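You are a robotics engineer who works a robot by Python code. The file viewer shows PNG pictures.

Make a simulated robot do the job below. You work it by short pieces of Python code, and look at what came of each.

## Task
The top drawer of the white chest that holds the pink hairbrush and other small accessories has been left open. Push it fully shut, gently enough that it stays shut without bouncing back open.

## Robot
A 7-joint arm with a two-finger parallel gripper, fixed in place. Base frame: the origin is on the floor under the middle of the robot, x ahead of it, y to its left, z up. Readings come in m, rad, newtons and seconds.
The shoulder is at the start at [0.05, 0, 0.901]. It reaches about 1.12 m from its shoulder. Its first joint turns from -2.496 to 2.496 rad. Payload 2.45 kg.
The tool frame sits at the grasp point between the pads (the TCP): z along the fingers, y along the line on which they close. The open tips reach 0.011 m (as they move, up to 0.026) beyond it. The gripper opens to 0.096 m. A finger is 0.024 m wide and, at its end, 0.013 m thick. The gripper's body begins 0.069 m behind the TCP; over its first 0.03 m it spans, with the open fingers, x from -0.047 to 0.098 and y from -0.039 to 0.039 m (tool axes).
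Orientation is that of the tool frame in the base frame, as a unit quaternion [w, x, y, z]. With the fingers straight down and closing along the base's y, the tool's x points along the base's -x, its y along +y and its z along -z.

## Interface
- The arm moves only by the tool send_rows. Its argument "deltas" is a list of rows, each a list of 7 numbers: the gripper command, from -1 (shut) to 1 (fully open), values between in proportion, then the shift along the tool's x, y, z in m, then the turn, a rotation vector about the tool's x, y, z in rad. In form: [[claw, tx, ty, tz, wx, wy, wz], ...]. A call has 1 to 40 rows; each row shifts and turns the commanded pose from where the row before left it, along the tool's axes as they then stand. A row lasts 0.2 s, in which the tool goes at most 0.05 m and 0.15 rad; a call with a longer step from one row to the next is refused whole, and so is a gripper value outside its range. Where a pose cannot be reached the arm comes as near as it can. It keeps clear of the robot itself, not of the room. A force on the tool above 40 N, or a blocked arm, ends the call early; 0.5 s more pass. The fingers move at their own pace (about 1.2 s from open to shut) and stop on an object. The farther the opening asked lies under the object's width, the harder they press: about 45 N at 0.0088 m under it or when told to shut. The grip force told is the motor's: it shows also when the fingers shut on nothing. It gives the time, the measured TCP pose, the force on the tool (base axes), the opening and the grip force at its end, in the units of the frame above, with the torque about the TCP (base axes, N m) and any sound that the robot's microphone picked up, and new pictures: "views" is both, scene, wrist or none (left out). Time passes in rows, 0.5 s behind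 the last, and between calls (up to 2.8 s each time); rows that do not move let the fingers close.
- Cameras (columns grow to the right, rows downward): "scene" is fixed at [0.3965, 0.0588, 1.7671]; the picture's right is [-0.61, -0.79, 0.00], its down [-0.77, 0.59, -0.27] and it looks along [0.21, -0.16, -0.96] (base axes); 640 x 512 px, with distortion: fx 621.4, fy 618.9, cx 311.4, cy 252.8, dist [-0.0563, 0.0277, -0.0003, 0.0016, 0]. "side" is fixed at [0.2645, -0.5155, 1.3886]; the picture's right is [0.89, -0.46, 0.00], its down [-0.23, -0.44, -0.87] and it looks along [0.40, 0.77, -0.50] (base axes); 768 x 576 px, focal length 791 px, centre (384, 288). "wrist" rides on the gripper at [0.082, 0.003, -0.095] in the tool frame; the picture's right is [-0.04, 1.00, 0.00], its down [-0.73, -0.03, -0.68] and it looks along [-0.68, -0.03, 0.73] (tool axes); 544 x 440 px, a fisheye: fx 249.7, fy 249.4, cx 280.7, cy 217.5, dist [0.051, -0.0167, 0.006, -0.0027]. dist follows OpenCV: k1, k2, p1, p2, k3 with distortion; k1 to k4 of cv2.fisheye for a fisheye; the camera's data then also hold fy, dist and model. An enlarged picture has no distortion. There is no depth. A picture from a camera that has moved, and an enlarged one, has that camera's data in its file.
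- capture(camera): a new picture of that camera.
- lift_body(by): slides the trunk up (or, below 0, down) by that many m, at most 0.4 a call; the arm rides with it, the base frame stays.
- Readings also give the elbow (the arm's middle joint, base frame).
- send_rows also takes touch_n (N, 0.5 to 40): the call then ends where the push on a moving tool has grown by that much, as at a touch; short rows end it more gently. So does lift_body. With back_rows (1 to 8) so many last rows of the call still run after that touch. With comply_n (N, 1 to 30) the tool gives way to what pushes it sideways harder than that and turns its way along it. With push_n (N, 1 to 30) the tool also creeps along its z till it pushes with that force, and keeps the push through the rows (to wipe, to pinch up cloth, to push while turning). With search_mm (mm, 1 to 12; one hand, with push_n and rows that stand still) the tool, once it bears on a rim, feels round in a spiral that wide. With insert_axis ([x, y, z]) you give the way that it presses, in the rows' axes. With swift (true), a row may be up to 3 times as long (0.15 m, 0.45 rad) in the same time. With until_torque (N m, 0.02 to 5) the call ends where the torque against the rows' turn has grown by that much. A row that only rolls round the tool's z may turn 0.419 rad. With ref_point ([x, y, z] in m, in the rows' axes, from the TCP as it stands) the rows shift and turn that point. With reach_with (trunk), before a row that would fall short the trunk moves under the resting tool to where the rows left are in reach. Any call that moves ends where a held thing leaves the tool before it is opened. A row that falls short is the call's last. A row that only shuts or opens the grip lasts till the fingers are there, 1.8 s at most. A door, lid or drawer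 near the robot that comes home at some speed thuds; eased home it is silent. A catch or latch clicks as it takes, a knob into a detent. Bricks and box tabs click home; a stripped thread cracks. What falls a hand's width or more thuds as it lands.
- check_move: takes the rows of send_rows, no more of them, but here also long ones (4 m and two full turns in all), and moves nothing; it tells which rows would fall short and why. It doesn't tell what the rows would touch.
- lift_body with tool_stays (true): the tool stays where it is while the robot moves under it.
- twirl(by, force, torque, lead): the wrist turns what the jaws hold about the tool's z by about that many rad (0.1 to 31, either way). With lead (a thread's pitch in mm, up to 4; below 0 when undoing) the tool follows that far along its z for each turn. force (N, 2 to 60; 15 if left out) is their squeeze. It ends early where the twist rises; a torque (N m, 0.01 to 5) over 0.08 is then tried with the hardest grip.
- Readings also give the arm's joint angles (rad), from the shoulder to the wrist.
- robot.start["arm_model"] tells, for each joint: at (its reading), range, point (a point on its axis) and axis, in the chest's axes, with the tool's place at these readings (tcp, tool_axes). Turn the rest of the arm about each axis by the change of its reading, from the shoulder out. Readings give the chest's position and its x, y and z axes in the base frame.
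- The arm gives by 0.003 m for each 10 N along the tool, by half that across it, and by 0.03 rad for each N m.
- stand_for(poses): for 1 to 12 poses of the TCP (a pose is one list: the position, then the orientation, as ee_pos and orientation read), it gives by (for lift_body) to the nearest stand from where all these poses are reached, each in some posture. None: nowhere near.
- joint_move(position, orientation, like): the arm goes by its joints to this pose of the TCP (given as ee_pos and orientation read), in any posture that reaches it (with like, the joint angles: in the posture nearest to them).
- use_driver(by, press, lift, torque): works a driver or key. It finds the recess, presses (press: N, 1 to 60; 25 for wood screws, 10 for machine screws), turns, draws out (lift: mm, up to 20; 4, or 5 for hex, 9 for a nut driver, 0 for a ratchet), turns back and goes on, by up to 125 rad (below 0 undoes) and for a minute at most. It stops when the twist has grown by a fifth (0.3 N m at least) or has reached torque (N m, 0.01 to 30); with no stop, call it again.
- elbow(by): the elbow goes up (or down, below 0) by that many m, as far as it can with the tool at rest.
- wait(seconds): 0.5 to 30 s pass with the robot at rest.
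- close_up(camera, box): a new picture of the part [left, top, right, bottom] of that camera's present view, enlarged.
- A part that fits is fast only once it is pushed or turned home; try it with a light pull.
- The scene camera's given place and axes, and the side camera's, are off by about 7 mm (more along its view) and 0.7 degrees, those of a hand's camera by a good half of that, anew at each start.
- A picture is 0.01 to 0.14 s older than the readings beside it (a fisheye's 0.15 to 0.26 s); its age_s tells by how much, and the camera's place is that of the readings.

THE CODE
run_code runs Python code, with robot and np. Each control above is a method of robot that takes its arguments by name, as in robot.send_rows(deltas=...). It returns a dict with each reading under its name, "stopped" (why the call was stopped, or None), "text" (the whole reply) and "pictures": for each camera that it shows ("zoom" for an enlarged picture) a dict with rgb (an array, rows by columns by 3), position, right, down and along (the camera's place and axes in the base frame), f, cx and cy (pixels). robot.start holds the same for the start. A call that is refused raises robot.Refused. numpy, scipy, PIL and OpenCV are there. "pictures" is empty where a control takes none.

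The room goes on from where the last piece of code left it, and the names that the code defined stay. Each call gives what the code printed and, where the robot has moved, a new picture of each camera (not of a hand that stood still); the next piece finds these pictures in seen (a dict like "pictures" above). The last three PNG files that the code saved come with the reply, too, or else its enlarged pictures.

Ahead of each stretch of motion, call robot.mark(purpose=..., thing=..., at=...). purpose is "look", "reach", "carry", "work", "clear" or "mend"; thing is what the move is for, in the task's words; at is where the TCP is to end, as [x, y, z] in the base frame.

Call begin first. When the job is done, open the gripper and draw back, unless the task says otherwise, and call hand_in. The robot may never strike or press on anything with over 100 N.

Request:
begin()

```text
The code runs in /workdir/runs/start0.
t: 0.0
ee_pos: [0.406, 0.2293, 1.1515]
orientation: [0.0, 0.0, 1.0, 0.0]
contact_force: [-0.2, 0.1, -0.6]
moment: [0.01, -0.02, 0.0]
width: 0.0962
grasp_force: 0.0
joint angles: [-0.747, 0.049, 0.127, 0.353, -0.25, 0.527, 0.709]
elbow: [0.2355, 0.0828, 1.4562]
trunk travel left (down, up): [-0.561, 0.079]
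chest position: [0.0011, -0.0007, 0.9871]
chest axes: [[1.0, -0.0002, 0.0], [0.0002, 1.0, -0.0002], [0.0, 0.0002, 1.0]]
at 0 s; pictures: scene, wrist, side
```

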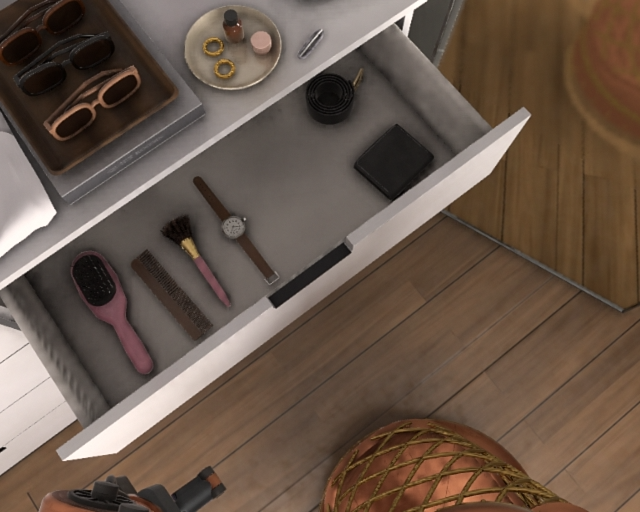

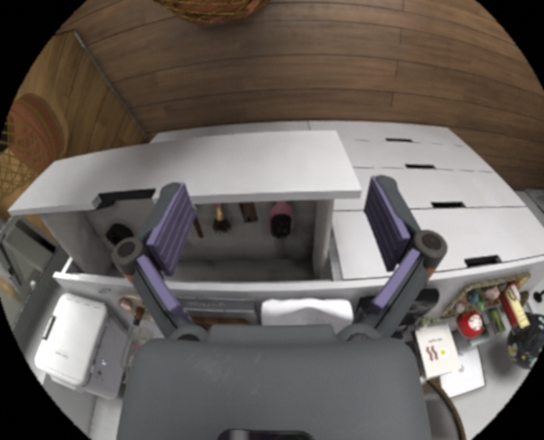

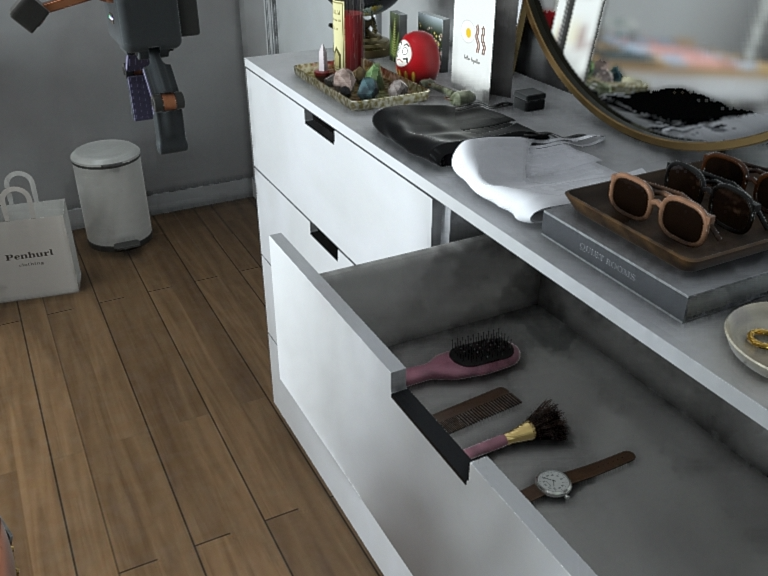

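```python
import numpy as np, cv2
from PIL import Image
s=robot.start
for k,v in s.items():
    if k!='pictures': print(k, v)
for c,p in s['pictures'].items():
    print(c,{k:(v if k!='rgb' else v.shape) for k,v in p.items()})
    Image.fromarray(p['rgb']).resize((p['rgb'].shape[1]*2,p['rgb'].shape[0]*2),Image.LANCZOS).save(f'{c}0.png')
```

```text
stopped None
text t: 0.0
ee_pos: [0.406, 0.2293, 1.1515]
orientation: [0.0, 0.0, 1.0, 0.0]
contact_force: [-0.2, 0.1, -0.6]
moment: [0.01, -0.02, 0.0]
width: 0.0962
grasp_force: 0.0
joint angles: [-0.747, 0.049, 0.127, 0.353, -0.25, 0.527, 0.709]
elbow: [0.2355, 0.0828, 1.4562]
trunk travel left (down, up): [-0.561, 0.079]
chest position: [0.0011, -0.0007, 0.9871]
chest axes: [[1.0, -0.0002, 0.0], [0.0002, 1.0, -0.0002], [0.0, 0.0002, 1.0]]
t 0.0
ee_pos [0.406, 0.2293, 1.1515]
orientation [0.0, 0.0, 1.0, 0.0]
contact_force [-0.2, 0.1, -0.6]
moment [0.01, -0.02, 0.0]
width 0.0962
grasp_force 0.0
joint angles [-0.747, 0.049, 0.127, 0.353, -0.25, 0.527, 0.709]
elbow [0.2355, 0.0828, 1.4562]
trunk travel left (down, up) [-0.561, 0.079]
chest position [0.0011, -0.0007, 0.9871]
chest axes [[1.0, -0.0002, 0.0], [0.0002, 1.0, -0.0002], [0.0, 0.0002, 1.0]]
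arm_model {'at': [-0.7477, 0.04869, 0.12654, 0.35273, -0.24993, 0.52639, 0.70808], 'range': [[-2.46091, 2.46091], [-0.41888, 0.64577], [-0.62832, 0.62832], [-0.29671, 0.64577], [-2.86234, 2.86234], [-0.68068, 0.68068], [-3.00197, 3.00197]], 'point': [[0.05, -0.0002, -0.0849], [0.0574, 0.0067, 0.1391], [0.0782, 0.014, 0.2764], [0.2334, 0.0819, 0.4705], [0.2863, 0.1272, 0.4711], [0.4059, 0.2296, 0.3769], [0.4059, 0.2296, 0.3169]], 'axis': [[0.0, 0.0002, -1.0], [-2.0399, 2.1997, 0.0004], [1.4509, 1.3455, -0.2906], [-2.5263, 2.9384, 0.9917], [0.7597, 0.6502, 0.0089], [-1.9506, 2.2793, 0.0018], [0.0, 0.0008, -1.0]], 'slides': [False, False, False, False, False, False, False], 'tcp': [0.4059, 0.2298, 0.1653], 'tool_axes': [[-1.0, 0.0003, 0.0], [0.0003, 1.0, 0.0008], [0.0, 0.0008, -1.0]]}
scene {'position': array([0.3965, 0.0588, 1.7671]), 'right': array([-0.6079, -0.794 ,  0.    ]), 'down': array([-0.7651,  0.5858, -0.2673]), 'along': array([ 0.2122, -0.1625, -0.9636]), 'f': 621.4, 'cx': 311.4, 'cy': 252.8, 'fy': 618.9, 'dist': array([-0.0563,  0.0277, -0.0003,  0.0016,  0.    ]), 'model': 'radial', 'age_s': 0.101, 'rgb': (512, 640, 3)}
wrist {'position': array([0.3233, 0.2343, 1.249 ]), 'right': array([4.080e-02, 9.992e-01, 9.000e-04]), 'down': array([ 0.7338, -0.0306,  0.6787]), 'along': array([ 0.6781, -0.0271, -0.7344]), 'f': 249.7, 'cx': 280.7, 'cy': 217.5, 'fy': 249.4, 'dist': array([ 0.051 , -0.0167,  0.006 , -0.0027]), 'model': 'fisheye', 'age_s': 0.174, 'rgb': (440, 544, 3)}
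side {'position': array([ 0.2645, -0.5155,  1.3886]), 'right': array([ 0.8881, -0.4596,  0.    ]), 'down': array([-0.2288, -0.4421, -0.8673]), 'along': array([ 0.3986,  0.7703, -0.4978]), 'f': 791.3, 'cx': 384.0, 'cy': 288.0, 'age_s': 0.077, 'rgb': (576, 768, 3)}
at 0 s; pictures: scene0.png, wrist0.png, side0.png
```

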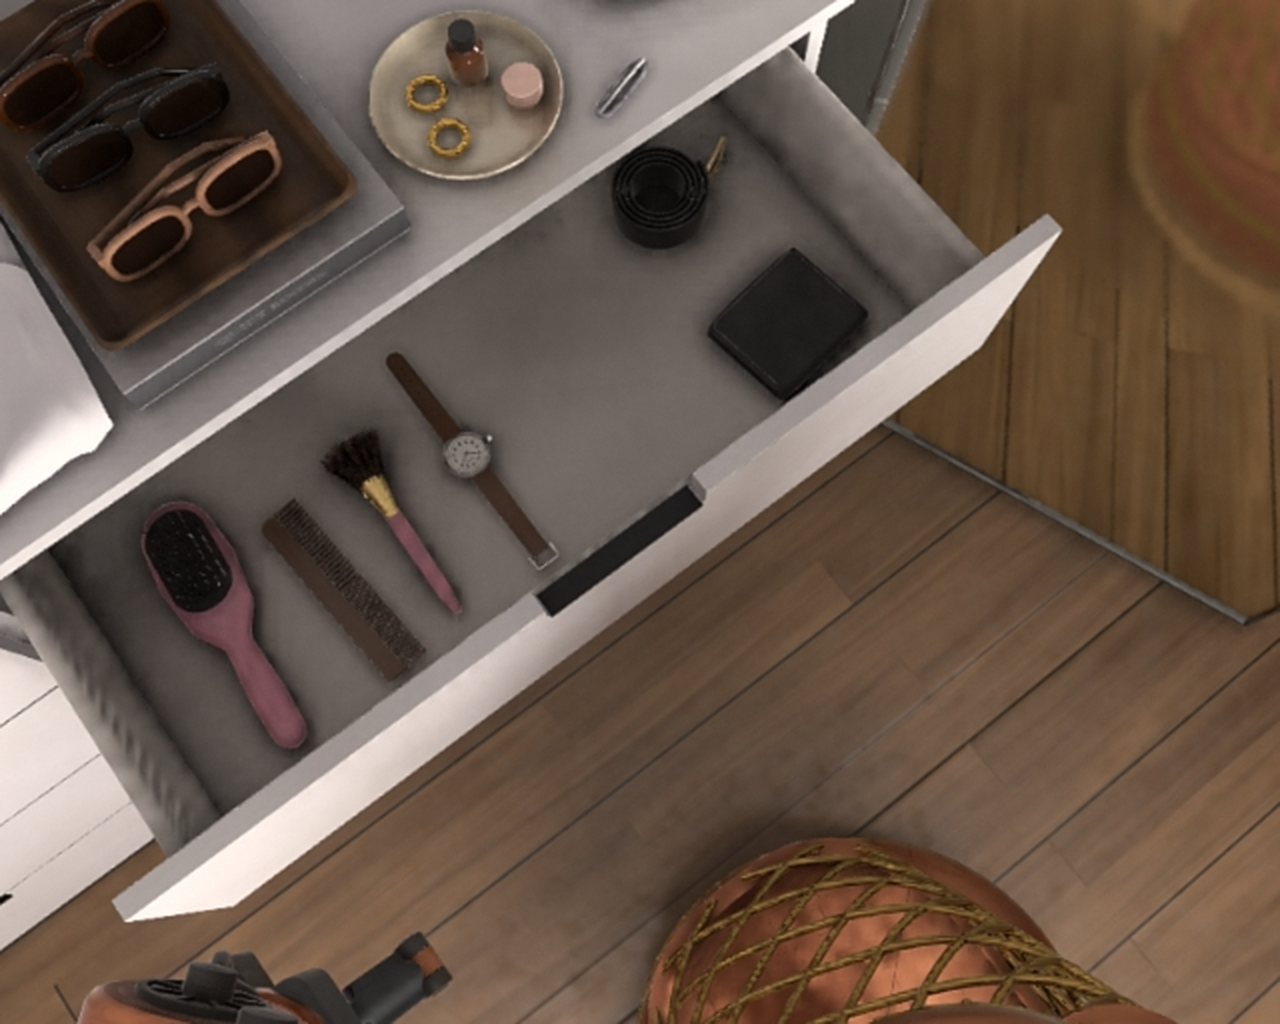

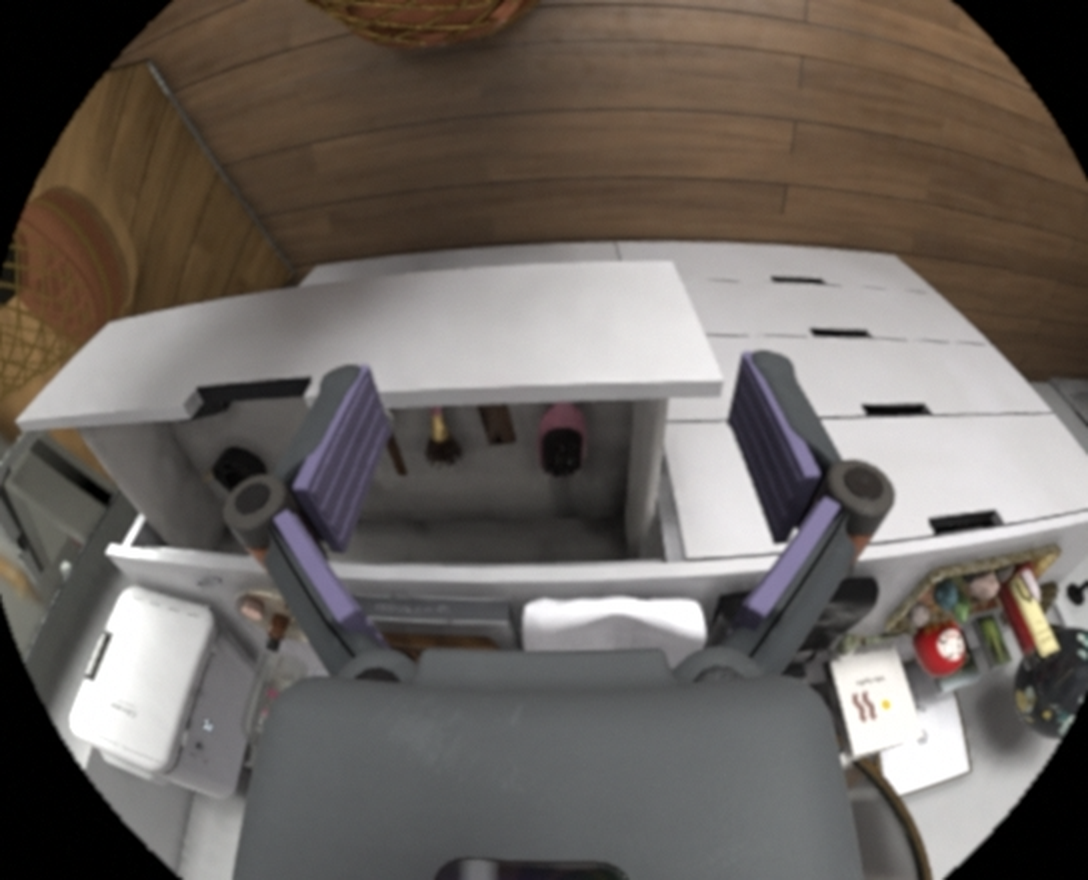

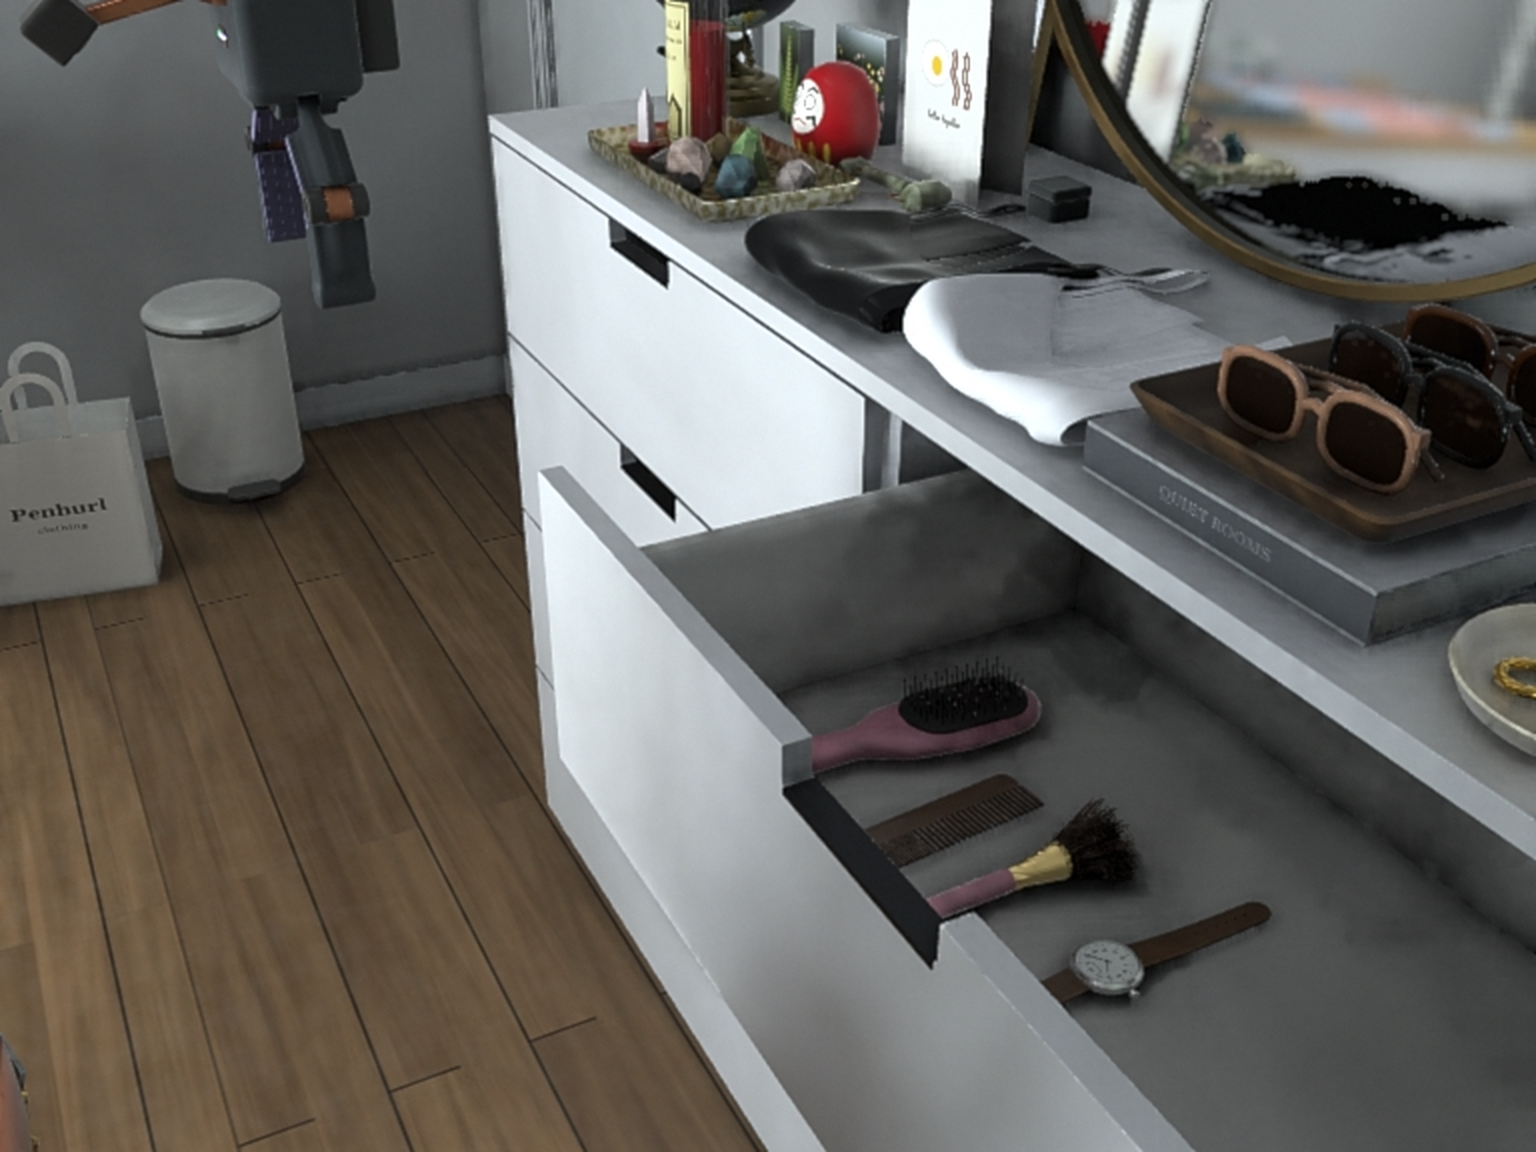

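```python
def ray(p,u,v):
    K=np.array([[p['f'],0,p['cx']],[0,p.get('fy',p['f']),p['cy']],[0,0,1.]])
    pt=np.array([[[u,v]]],float)
    m=p.get('model')
    if m=='fisheye': x,y=cv2.fisheye.undistortPoints(pt,K,np.array(p['dist']))[0,0]
    elif m=='radial': x,y=cv2.undistortPoints(pt,K,np.array(p['dist']))[0,0]
    else: x,y=(u-p['cx'])/p['f'],(v-p['cy'])/p.get('fy',p['f'])
    d=x*np.array(p['right'])+y*np.array(p['down'])+np.array(p['along'])
    return np.array(p['position']),d/np.linalg.norm(d)
def tri(rs):
    A=np.zeros((3,3));b=np.zeros(3)
    for o,d in rs:
        M=np.eye(3)-np.outer(d,d);A+=M;b+=M@o
    X=np.linalg.solve(A,b)
    return X,[float(np.linalg.norm(np.cross(X-o,d))) for o,d in rs]
def proj(p,X):
    K=np.array([[p['f'],0,p['cx']],[0,p.get('fy',p['f']),p['cy']],[0,0,1.]])
    Rm=np.array([p['right'],p['down'],p['along']]);c=Rm@(np.array(X)-p['position'])
    m=p.get('model')
    if m=='fisheye': return cv2.fisheye.projectPoints(c.reshape(1,1,3),np.zeros(3),np.zeros(3),K,np.array(p['dist']))[0].ravel()
    return cv2.projectPoints(c.reshape(1,1,3),np.zeros(3),np.zeros(3),K,np.array(p['dist']) if m else None)[0].ravel()
def onplane(r,ax,val):
    o,d=r; return o+d*(val-o[ax])/d[ax]
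P=s['pictures']
np.set_printoptions(precision=4,suppress=True)
pts={'front TL outer':dict(scene=(128,920),side=(539,473),wrist=(722,381)),
'front BL outer':dict(scene=(234,905),side=(561,759),wrist=(671,262)),
'front TR outer':dict(scene=(1061,230),wrist=(18,420)),
'front BR outer':dict(scene=(979,347),wrist=(108,322)),
'notch L bottom':dict(scene=(552,615),side=(783,792),wrist=(309,378)),
'notch R top':dict(scene=(706,490),side=(941,925),wrist=(186,403)),
'notch R bot':dict(scene=(702,505),side=(932,968),wrist=(198,386)),
'chest top far L':dict(side=(489,116),wrist=(1100,519)),
'chest top R':dict(scene=(852,0),wrist=(107,553)),
'left drawer top R':dict(side=(864,398),wrist=(686,558)),
'left drawer notch':dict(side=(667,287),wrist=(929,517)),
'watch':dict(scene=(466,454),side=(1106,964)),
'book corner':dict(scene=(411,231),side=(1368,646)),
'book corner2':dict(scene=(141,408),side=(1084,467)),
}
for n,d in pts.items():
    X,e=tri([ray(P[c],(u-.5)/2,(v-.5)/2) for c,(u,v) in d.items()])
    print(n,X,np.round(e,4))
print(proj(P['side'],s['ee_pos'])*2,proj(P['scene'],s['ee_pos'])*2)
```

```text
front TL outer [0.548  0.3422 0.9507] [0.0064 0.0015 0.0052]
front BL outer [0.5473 0.3423 0.729 ] [0.0069 0.0017 0.0054]
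front TR outer [ 0.5507 -0.4668  0.9421] [0.0003 0.0003]
front BR outer [ 0.5482 -0.4669  0.7207] [0.0019 0.0019]
notch L bottom [0.5459 0.0076 0.9291] [0.0052 0.0032 0.0031]
notch R top [ 0.5479 -0.1245  0.9507] [0.0067 0.0042 0.0046]
notch R bot [ 0.5458 -0.1222  0.9273] [0.0054 0.0033 0.0037]
chest top far L [0.7227 0.9438 1.0196] [0.0036 0.0036]
chest top R [ 0.7848 -0.4542  0.9722] [0.0016 0.0016]
left drawer top R [0.7881 0.3524 0.9507] [0.0002 0.0002]
left drawer notch [0.7938 0.7001 0.9202] [0.0002 0.0002]
watch [ 0.7274 -0.0296  0.7762] [0.0038 0.0038]
book corner [ 0.8186 -0.0766  0.9809] [0.0019 0.0019]
book corner2 [0.8197 0.1452 0.9812] [0.0036 0.0036]
[309.7218 245.9745] [ 318.5845 1058.4754]
at 0 s; pictures: none, as the robot has not moved
```

```python
from scipy.spatial.transform import Rotation as R, Slerp
def Rq(q): return R.from_quat([q[1],q[2],q[3],q[0]])
def qR(r): q=r.as_quat(); return [q[3],q[0],q[1],q[2]]
def tilt(a):
    a=np.radians(a); return R.from_matrix(np.array([[-np.cos(a),0,-np.sin(a)],[0,1,0],[np.sin(a),0,-np.cos(a)]]).T)
def rows_from(p0,r0,poses,claws):
    out=[];p=np.array(p0,float);r=r0
    for (p1,r1),c in zip(poses,claws):
        out.append([float(c)]+r.inv().apply(np.array(p1)-p).tolist()+(r.inv()*r1).as_rotvec().tolist());p=np.array(p1,float);r=r1
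    return out
p0=np.array(s['ee_pos']);r0=Rq(s['orientation'])
for a in (35,45,55,65,80):
  for z in (0.87,):
    ps=[([x,-0.06,z],tilt(a)) for x in (0.495,0.55,0.62,0.7,0.78)]
    print(a,z,robot.check_move(deltas=rows_from(p0,r0,ps,[-1]*5))['text'])
z1=robot.close_up(camera='side',box=[380,110,620,290])
z2=robot.close_up(camera='scene',box=[280,0,540,208])
z3=robot.close_up(camera='scene',box=[0,130,260,338])
```

```text
35 0.87 would fall short: row 1, 2 (row 1: joint 4 at its end (1 is at the shoulder); short by 0.098 m and 0.157 rad; another posture of the arm reaches the last pose; with reach_with the robot looks for a place from which the rows are in reach)
45 0.87 would fall short: row 1, 2, 3 (row 1: joint 4 at its end (1 is at the shoulder); short by 0.15 m and 0.297 rad; another posture of the arm reaches the last pose; with reach_with the robot looks for a place from which the rows are in reach)
55 0.87 would fall short: row 1, 2, 3 (row 1: joint 4 at its end (1 is at the shoulder); short by 0.184 m and 0.419 rad; another posture of the arm reaches the last pose; with reach_with the robot looks for a place from which the rows are in reach)
65 0.87 would fall short: row 1, 2, 3, 4 (row 1: joint 4 at its end (1 is at the shoulder); short by 0.207 m and 0.576 rad; another posture of the arm reaches the last pose; with reach_with the robot looks for a place from which the rows are in reach)
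80 0.87 would fall short: row 1, 2, 3, 4, 5 (row 1: joint 4 at its end (1 is at the shoulder); short by 0.234 m and 0.785 rad; another posture of the arm reaches the last pose; with reach_with the robot looks for a place from which the rows are in reach)
at 0 s; pictures: scene, wrist, side, 007_zoom.png, 008_zoom.png, 009_zoom.png
```

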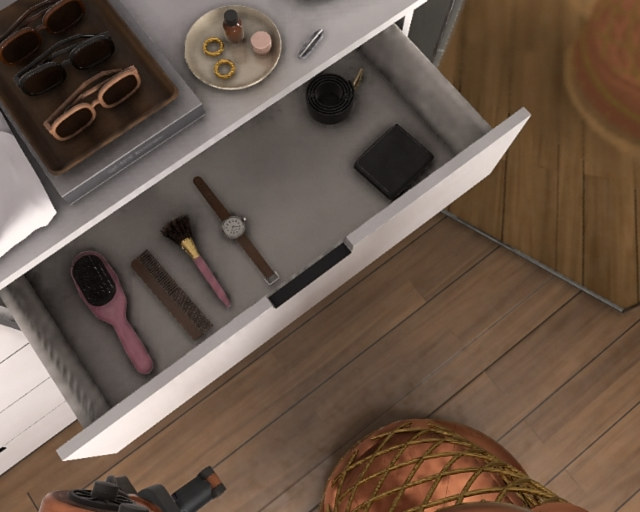

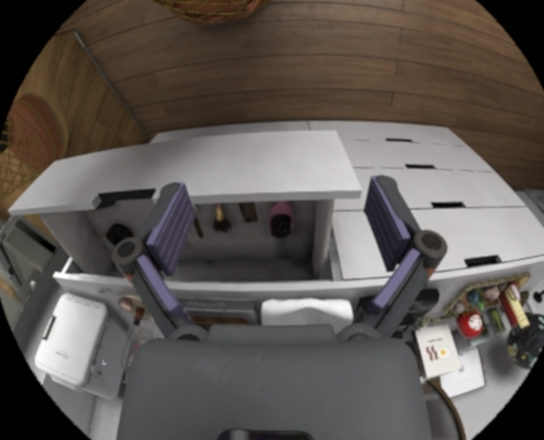

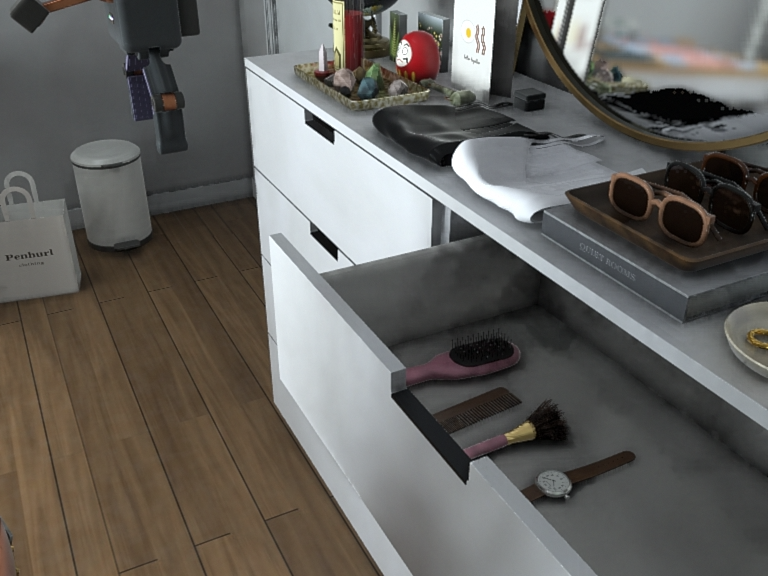

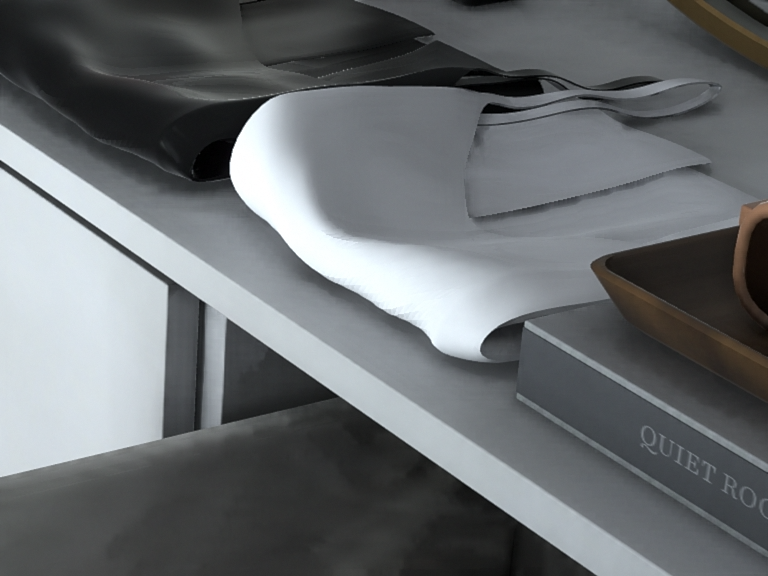

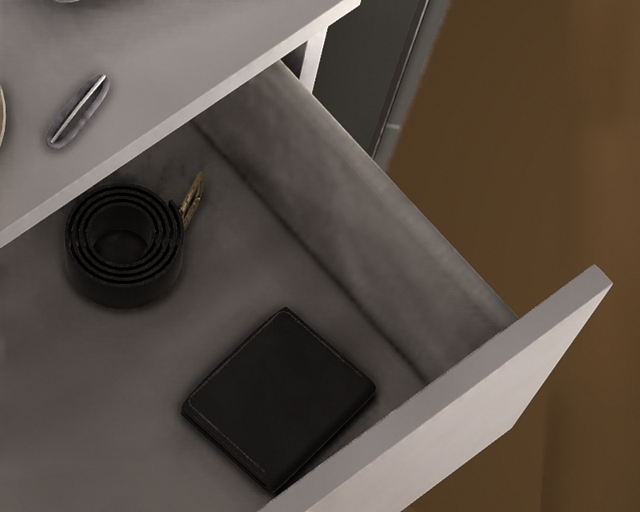

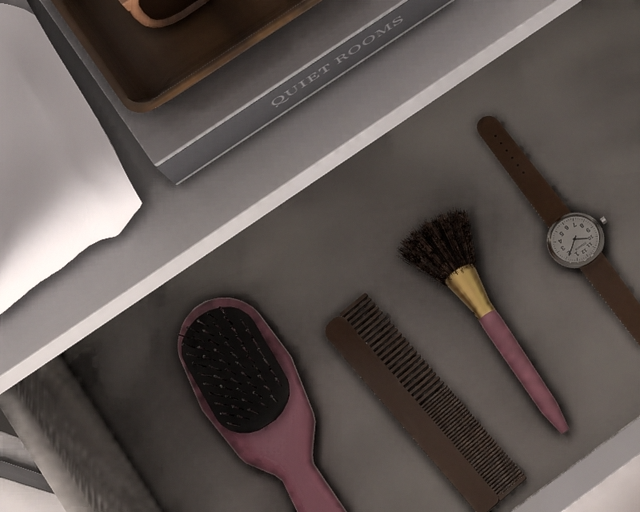

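```python
for a in (0,10,20,25,30,35,45,55):
  for z in (0.90,0.87):
    ps=[([x,-0.06,z],tilt(a)) for x in (0.505,0.55,0.62,0.7,0.78)]
    print(a,z,robot.check_move(deltas=rows_from(p0,r0,ps,[-1]*5))['text'][:130])
    print('    ',robot.stand_for(poses=[list(p)+qR(r) for p,r in ps])['text'])
```

```text
0 0.9 every row is in reach
     by: 0.0
0 0.87 every row is in reach
     by: 0.0
10 0.9 every row is in reach
     by: 0.0
10 0.87 every row is in reach
     by: 0.0
20 0.9 every row is in reach
     by: 0.0
20 0.87 every row is in reach
     by: 0.0
25 0.9 every row is in reach
     by: 0.0
25 0.87 every row is in reach
     by: 0.0
30 0.9 every row is in reach
     by: 0.0
30 0.87 every row is in reach
     by: -0.1
35 0.9 would fall short: row 1 (row 1: joint 4 at its end (1 is at the shoulder); short by 0.057 m and 0.087 rad; another posture of the 
     by: -0.1
35 0.87 would fall short: row 1 (row 1: joint 4 at its end (1 is at the shoulder); short by 0.081 m and 0.122 rad; another posture of the 
     by: -0.1
45 0.9 would fall short: row 1, 2 (row 1: joint 4 at its end (1 is at the shoulder); short by 0.124 m and 0.244 rad; another posture of t
     by: -0.2
45 0.87 would fall short: row 1, 2, 3 (row 1: joint 4 at its end (1 is at the shoulder); short by 0.145 m and 0.279 rad; another posture o
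     by: -0.2
55 0.9 would fall short: row 1, 2, 3 (row 1: joint 4 at its end (1 is at the shoulder); short by 0.161 m and 0.401 rad; another posture o
     by: -0.3
55 0.87 would fall short: row 1, 2, 3 (row 1: joint 4 at its end (1 is at the shoulder); short by 0.179 m and 0.419 rad; another posture o
     by: -0.3
at 0 s; pictures: scene, wrist, side
```

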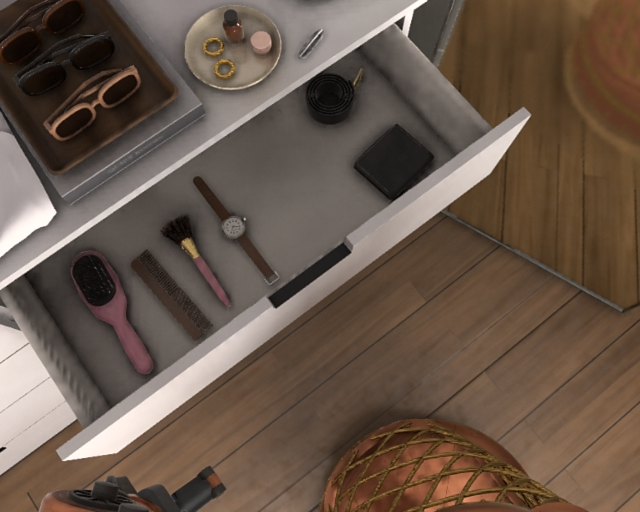

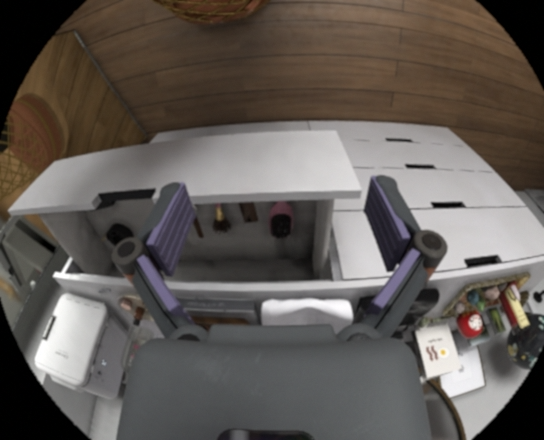

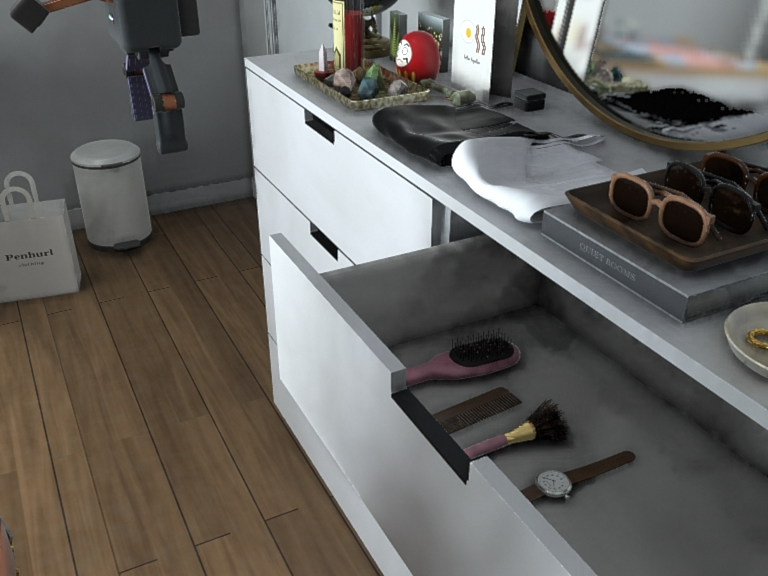

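```python
pre=np.array([0.505,-0.06,0.895]); r1=tilt(27)
N=16
u=(1-np.cos(np.pi*np.arange(1,N+1)/N))/2
sl=Slerp([0,1],R.concatenate([r0,r1]))
poses=[(p0+(pre-p0)*t,sl(min(t,1))) for t in u]
rows=rows_from(p0,r0,poses,[-1]*N)
later=[([x,-0.06,0.895],tilt(a)) for x,a in ((0.53,27),(0.58,30),(0.65,35),(0.73,40),(0.775,40))]
chk=robot.check_move(deltas=rows_from(p0,r0,poses+later,[-1]*(N+5)))['text'];print(chk, max(np.linalg.norm(r[1:4]) for r in rows))
if chk.startswith('every'):
    robot.mark(purpose='reach',thing='front of the open top drawer',at=pre.tolist())
    o=robot.send_rows(deltas=rows,views='both');print(o['text'])
```

```text
every row is in reach 0.03893112063956769
t: 3.6
ee_pos: [0.5047, -0.0582, 0.8952]
orientation: [0.231, 0.001, 0.973, 0.002]
contact_force: [0.2, -0.5, 0.0]
moment: [0.01, 0.0, 0.02]
width: 0.0001
grasp_force: 28.7
joint angles: [0.18, 0.094, 0.014, 0.623, -0.621, -0.037, 0.438]
elbow: [0.3049, -0.0498, 1.3346]
joints allow a turn about the tool's z of: [5.061, -4.712]
trunk travel left (down, up): [-0.561, 0.079]
chest position: [0.0011, -0.0008, 0.9871]
chest axes: [[1.0, 0.0, 0.0], [0.0, 1.0, -0.0001], [0.0, 0.0001, 1.0]]
at 4 s; pictures: scene, wrist, side
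```

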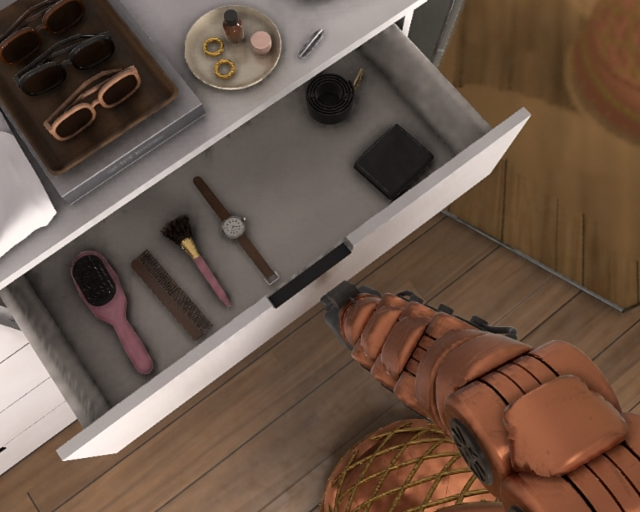

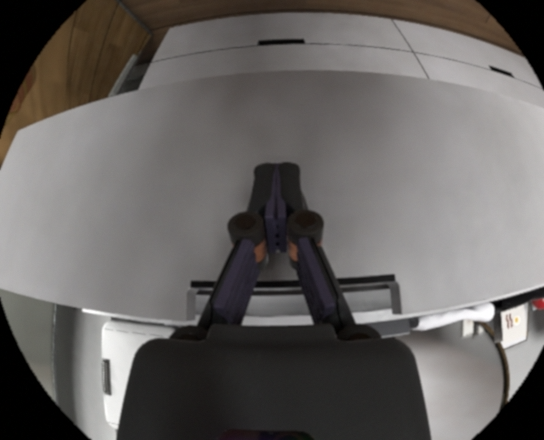

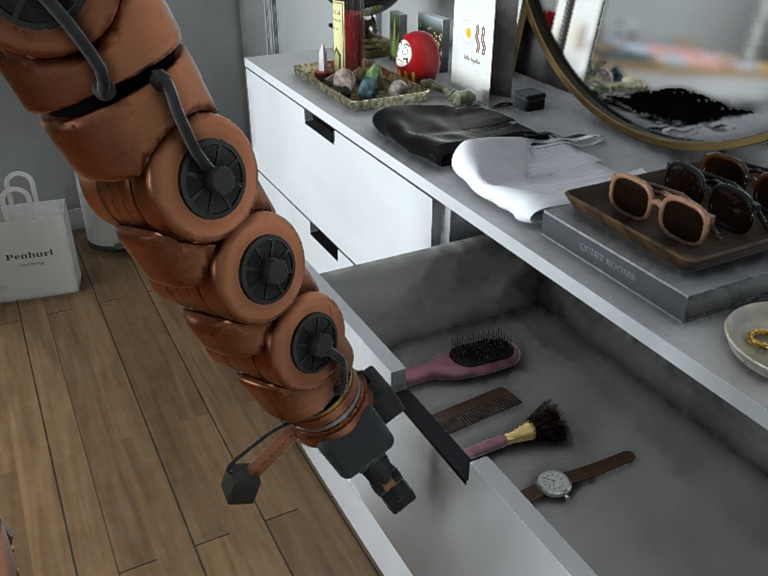

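```python
ct=np.array([-0.012,0,0.024])
c0=pre+r1.apply(ct)
steps=[0.003]+[0.004]*6+[0.005,0.006,0.008,0.010]+[0.011]*13+[0.010,0.008,0.007,0.005,0.004,0.003]
cs=np.cumsum(steps);print(len(steps),c0,c0[0]+cs[-1])
poses=[]
for d in cs:
    t=np.clip((d-0.03)/(cs[-1]-0.05),0,1); rr=tilt(27+13*t)
    poses.append((c0+[d,0,0]-rr.apply(ct),rr))
rows=rows_from(pre,r1,poses,[-1]*len(poses))
chk=robot.check_move(deltas=rows)['text'];print(chk)
if chk.startswith('every'):
    robot.mark(purpose='work',thing='top drawer, push it shut',at=poses[-1][0].tolist())
    o=robot.send_rows(deltas=rows,views='both');print(o['text'],o['stopped'])
    pc,rc=poses[-1];print(pc)
```

```text
30 [ 0.5266 -0.06    0.8791] 0.7625878502840097
every row is in reach
t: 9.9
ee_pos: [0.7369, -0.0586, 0.8907]
orientation: [0.34, 0.0, 0.941, -0.001]
contact_force: [-1.9, 0.5, -0.4]
moment: [0.0, 0.08, 0.02]
width: 0.0001
grasp_force: 39.3
joint angles: [0.056, 0.244, 0.079, 0.435, -0.602, -0.007, 0.403]
elbow: [0.4292, -0.0558, 1.2644]
joints allow a turn about the tool's z of: [5.411, -5.061]
trunk travel left (down, up): [-0.561, 0.079]
chest position: [0.0011, -0.0008, 0.9871]
chest axes: [[1.0, 0.0, 0.0], [0.0, 1.0, -0.0001], [0.0, 0.0001, 1.0]] None
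[ 0.738  -0.06    0.8897]
at 10 s; pictures: scene, wrist, side
```

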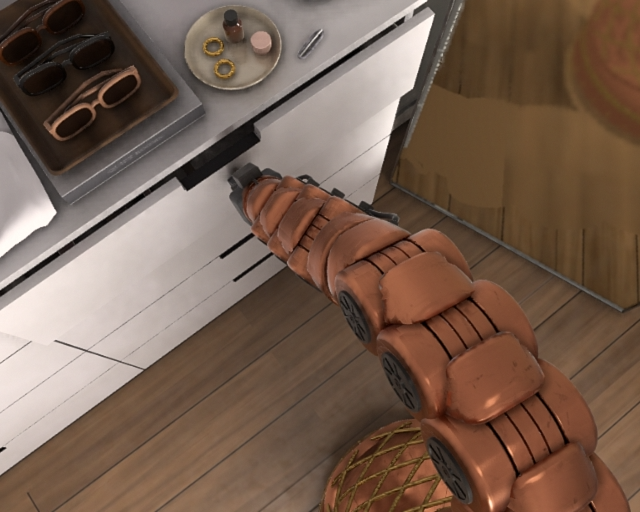

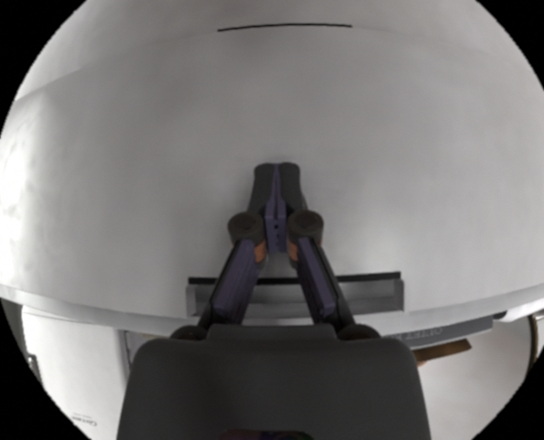

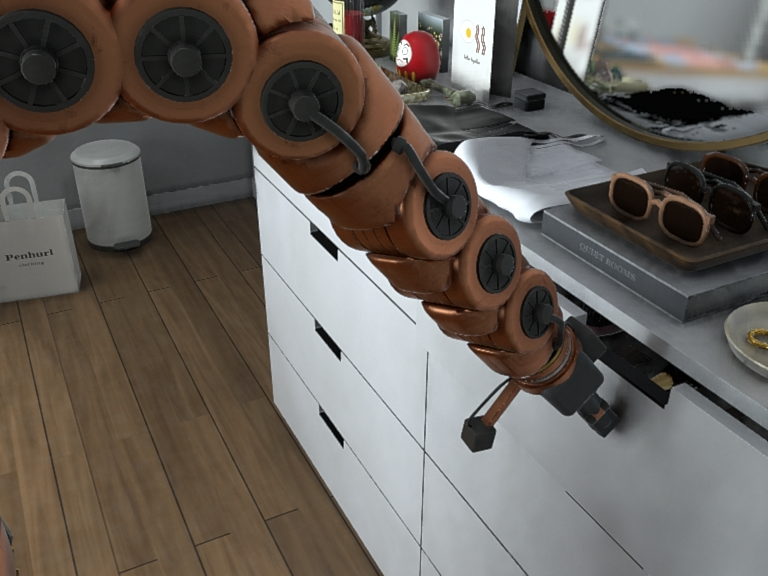

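```python
print('front x now',onplane(ray(seen['scene'],434,13),2,0.9421))
steps=[0.003]*5+[0.002]*10
poses=[(pc+[d,0,0],rc) for d in np.cumsum(steps)]
rows=rows_from(pc,rc,poses,[-1]*len(poses))
robot.mark(purpose='work',thing='top drawer, ease it fully shut',at=(pc+[0.026,0,0]).tolist())
o=robot.send_rows(deltas=rows,touch_n=8,views='both');print(o['text'],o['stopped'])
```

```text
front x now [ 0.7714 -0.4687  0.9421]
t: 12.8
ee_pos: [0.7609, -0.0577, 0.8903]
orientation: [0.341, 0.0, 0.94, 0.0]
contact_force: [-3.0, 1.5, 0.8]
moment: [0.0, 0.03, 0.04]
width: 0.0001
grasp_force: 39.0
joint angles: [-0.012, 0.26, 0.141, 0.403, -0.632, 0.019, 0.36]
elbow: [0.444, -0.0638, 1.2542]
joints allow a turn about the tool's z of: [4.363, -3.665]
trunk travel left (down, up): [-0.562, 0.078]
chest position: [0.0011, -0.0008, 0.9871]
chest axes: [[1.0, 0.0, 0.0001], [0.0, 1.0, -0.0001], [-0.0001, 0.0001, 1.0]]
heard: click
stopped in row 12: the force on the tool changed by as much as was asked; the commanded pose now lies on the row's line, as far along as the tool got stopped in row 12: the force on the tool changed by as much as was asked; the commanded pose now lies on the row's line, as far along as the tool got
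at 13 s; pictures: scene, wrist, side
```

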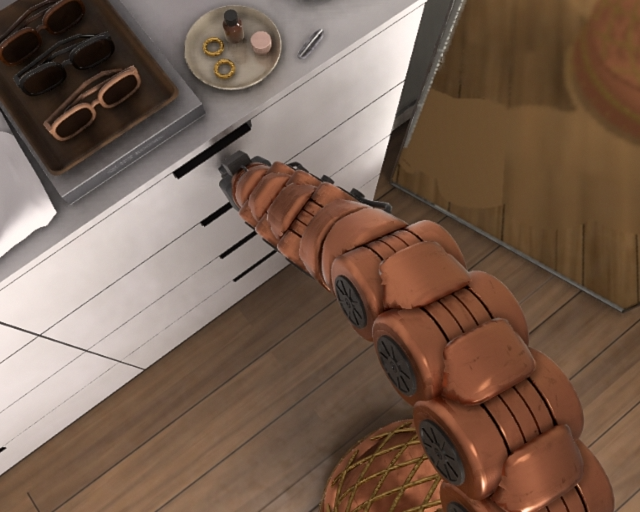

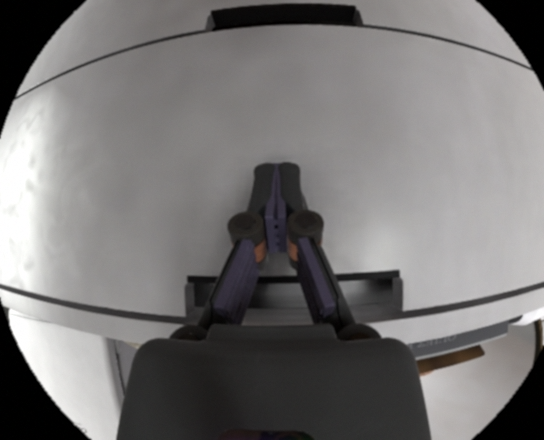

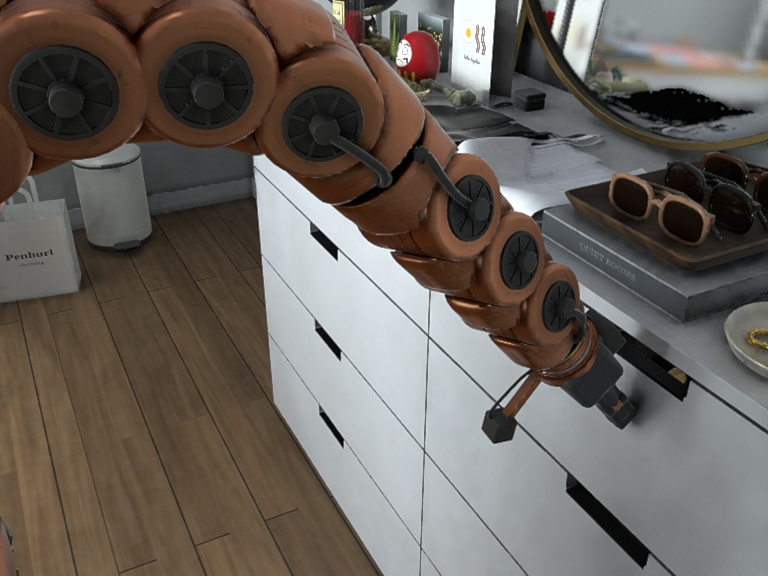

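```python
z1=robot.close_up(camera='side',box=[370,290,498,386])
z2=robot.close_up(camera='scene',box=[340,0,470,104])
z3=robot.close_up(camera='side',box=[630,340,768,444])
```

```text
at 13 s; pictures: 052_zoom.png, 053_zoom.png, 054_zoom.png
```

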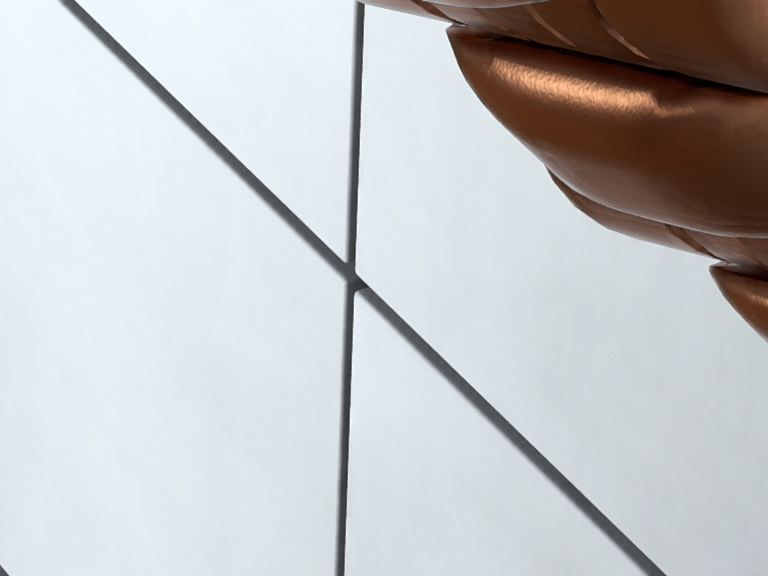

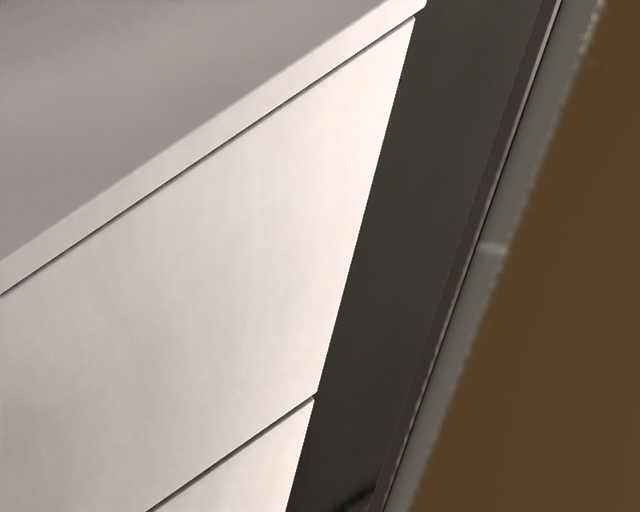

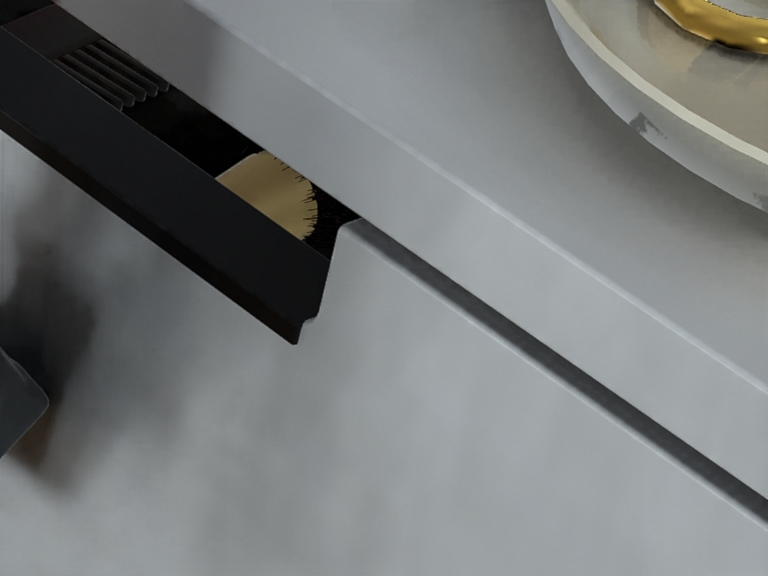

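```python
pn=np.array(o['ee_pos']);D=np.array([-0.14,0,0.07]);N=9
u=(1-np.cos(np.pi*np.arange(1,N+1)/N))/2
rows=rows_from(pn,rc,[(pn+D*t,rc) for t in u],[-1,-1]+[1]*(N-2))
chk=robot.check_move(deltas=rows)['text'];print(chk)
if chk.startswith('every'):
    robot.mark(purpose='clear',thing='shut top drawer',at=(pn+D).tolist())
    o=robot.send_rows(deltas=rows,views='both');print(o['text'],o['stopped'])
```

```text
every row is in reach
t: 14.9
ee_pos: [0.6205, -0.0594, 0.9599]
orientation: [0.342, 0.002, 0.94, 0.001]
contact_force: [0.0, -0.3, -0.4]
moment: [-0.05, 0.02, -0.01]
width: 0.096
grasp_force: 0.1
joint angles: [0.143, 0.115, 0.026, 0.553, -0.553, -0.042, 0.4]
elbow: [0.3269, -0.0514, 1.3446]
joints allow a turn about the tool's z of: [5.061, -4.712]
trunk travel left (down, up): [-0.562, 0.078]
chest position: [0.001, -0.0008, 0.9871]
chest axes: [[1.0, 0.0, 0.0001], [0.0, 1.0, -0.0001], [-0.0001, 0.0001, 1.0]] None
at 15 s; pictures: scene, wrist, side
```

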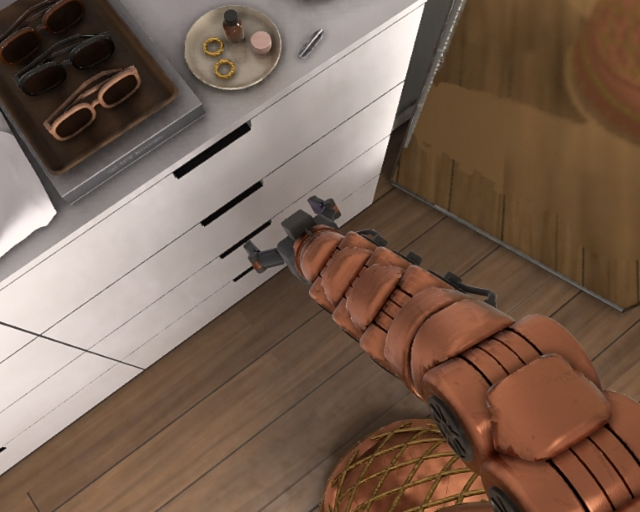

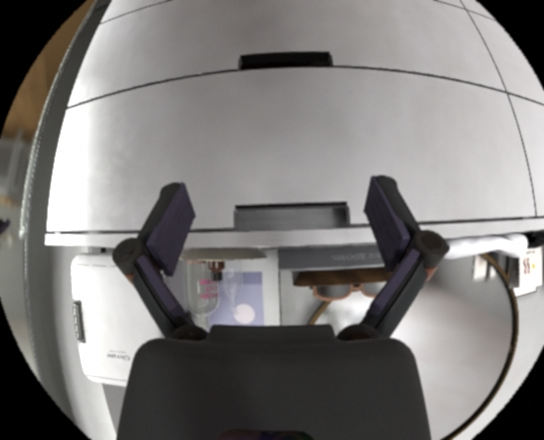

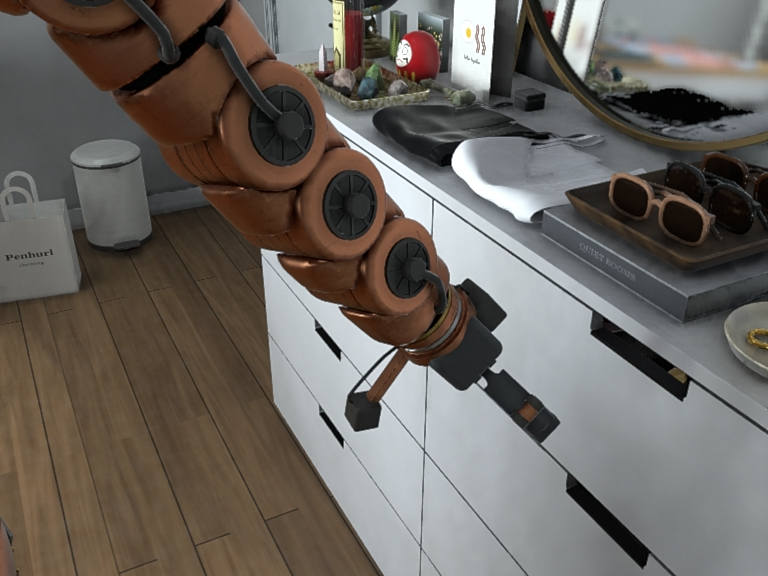

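```python
z4=robot.close_up(camera='scene',box=[340,0,470,104])
z5=robot.close_up(camera='side',box=[630,340,768,444])
z6=robot.close_up(camera='side',box=[380,160,508,256])
```

```text
at 15 s; pictures: 058_zoom.png, 059_zoom.png, 060_zoom.png
```

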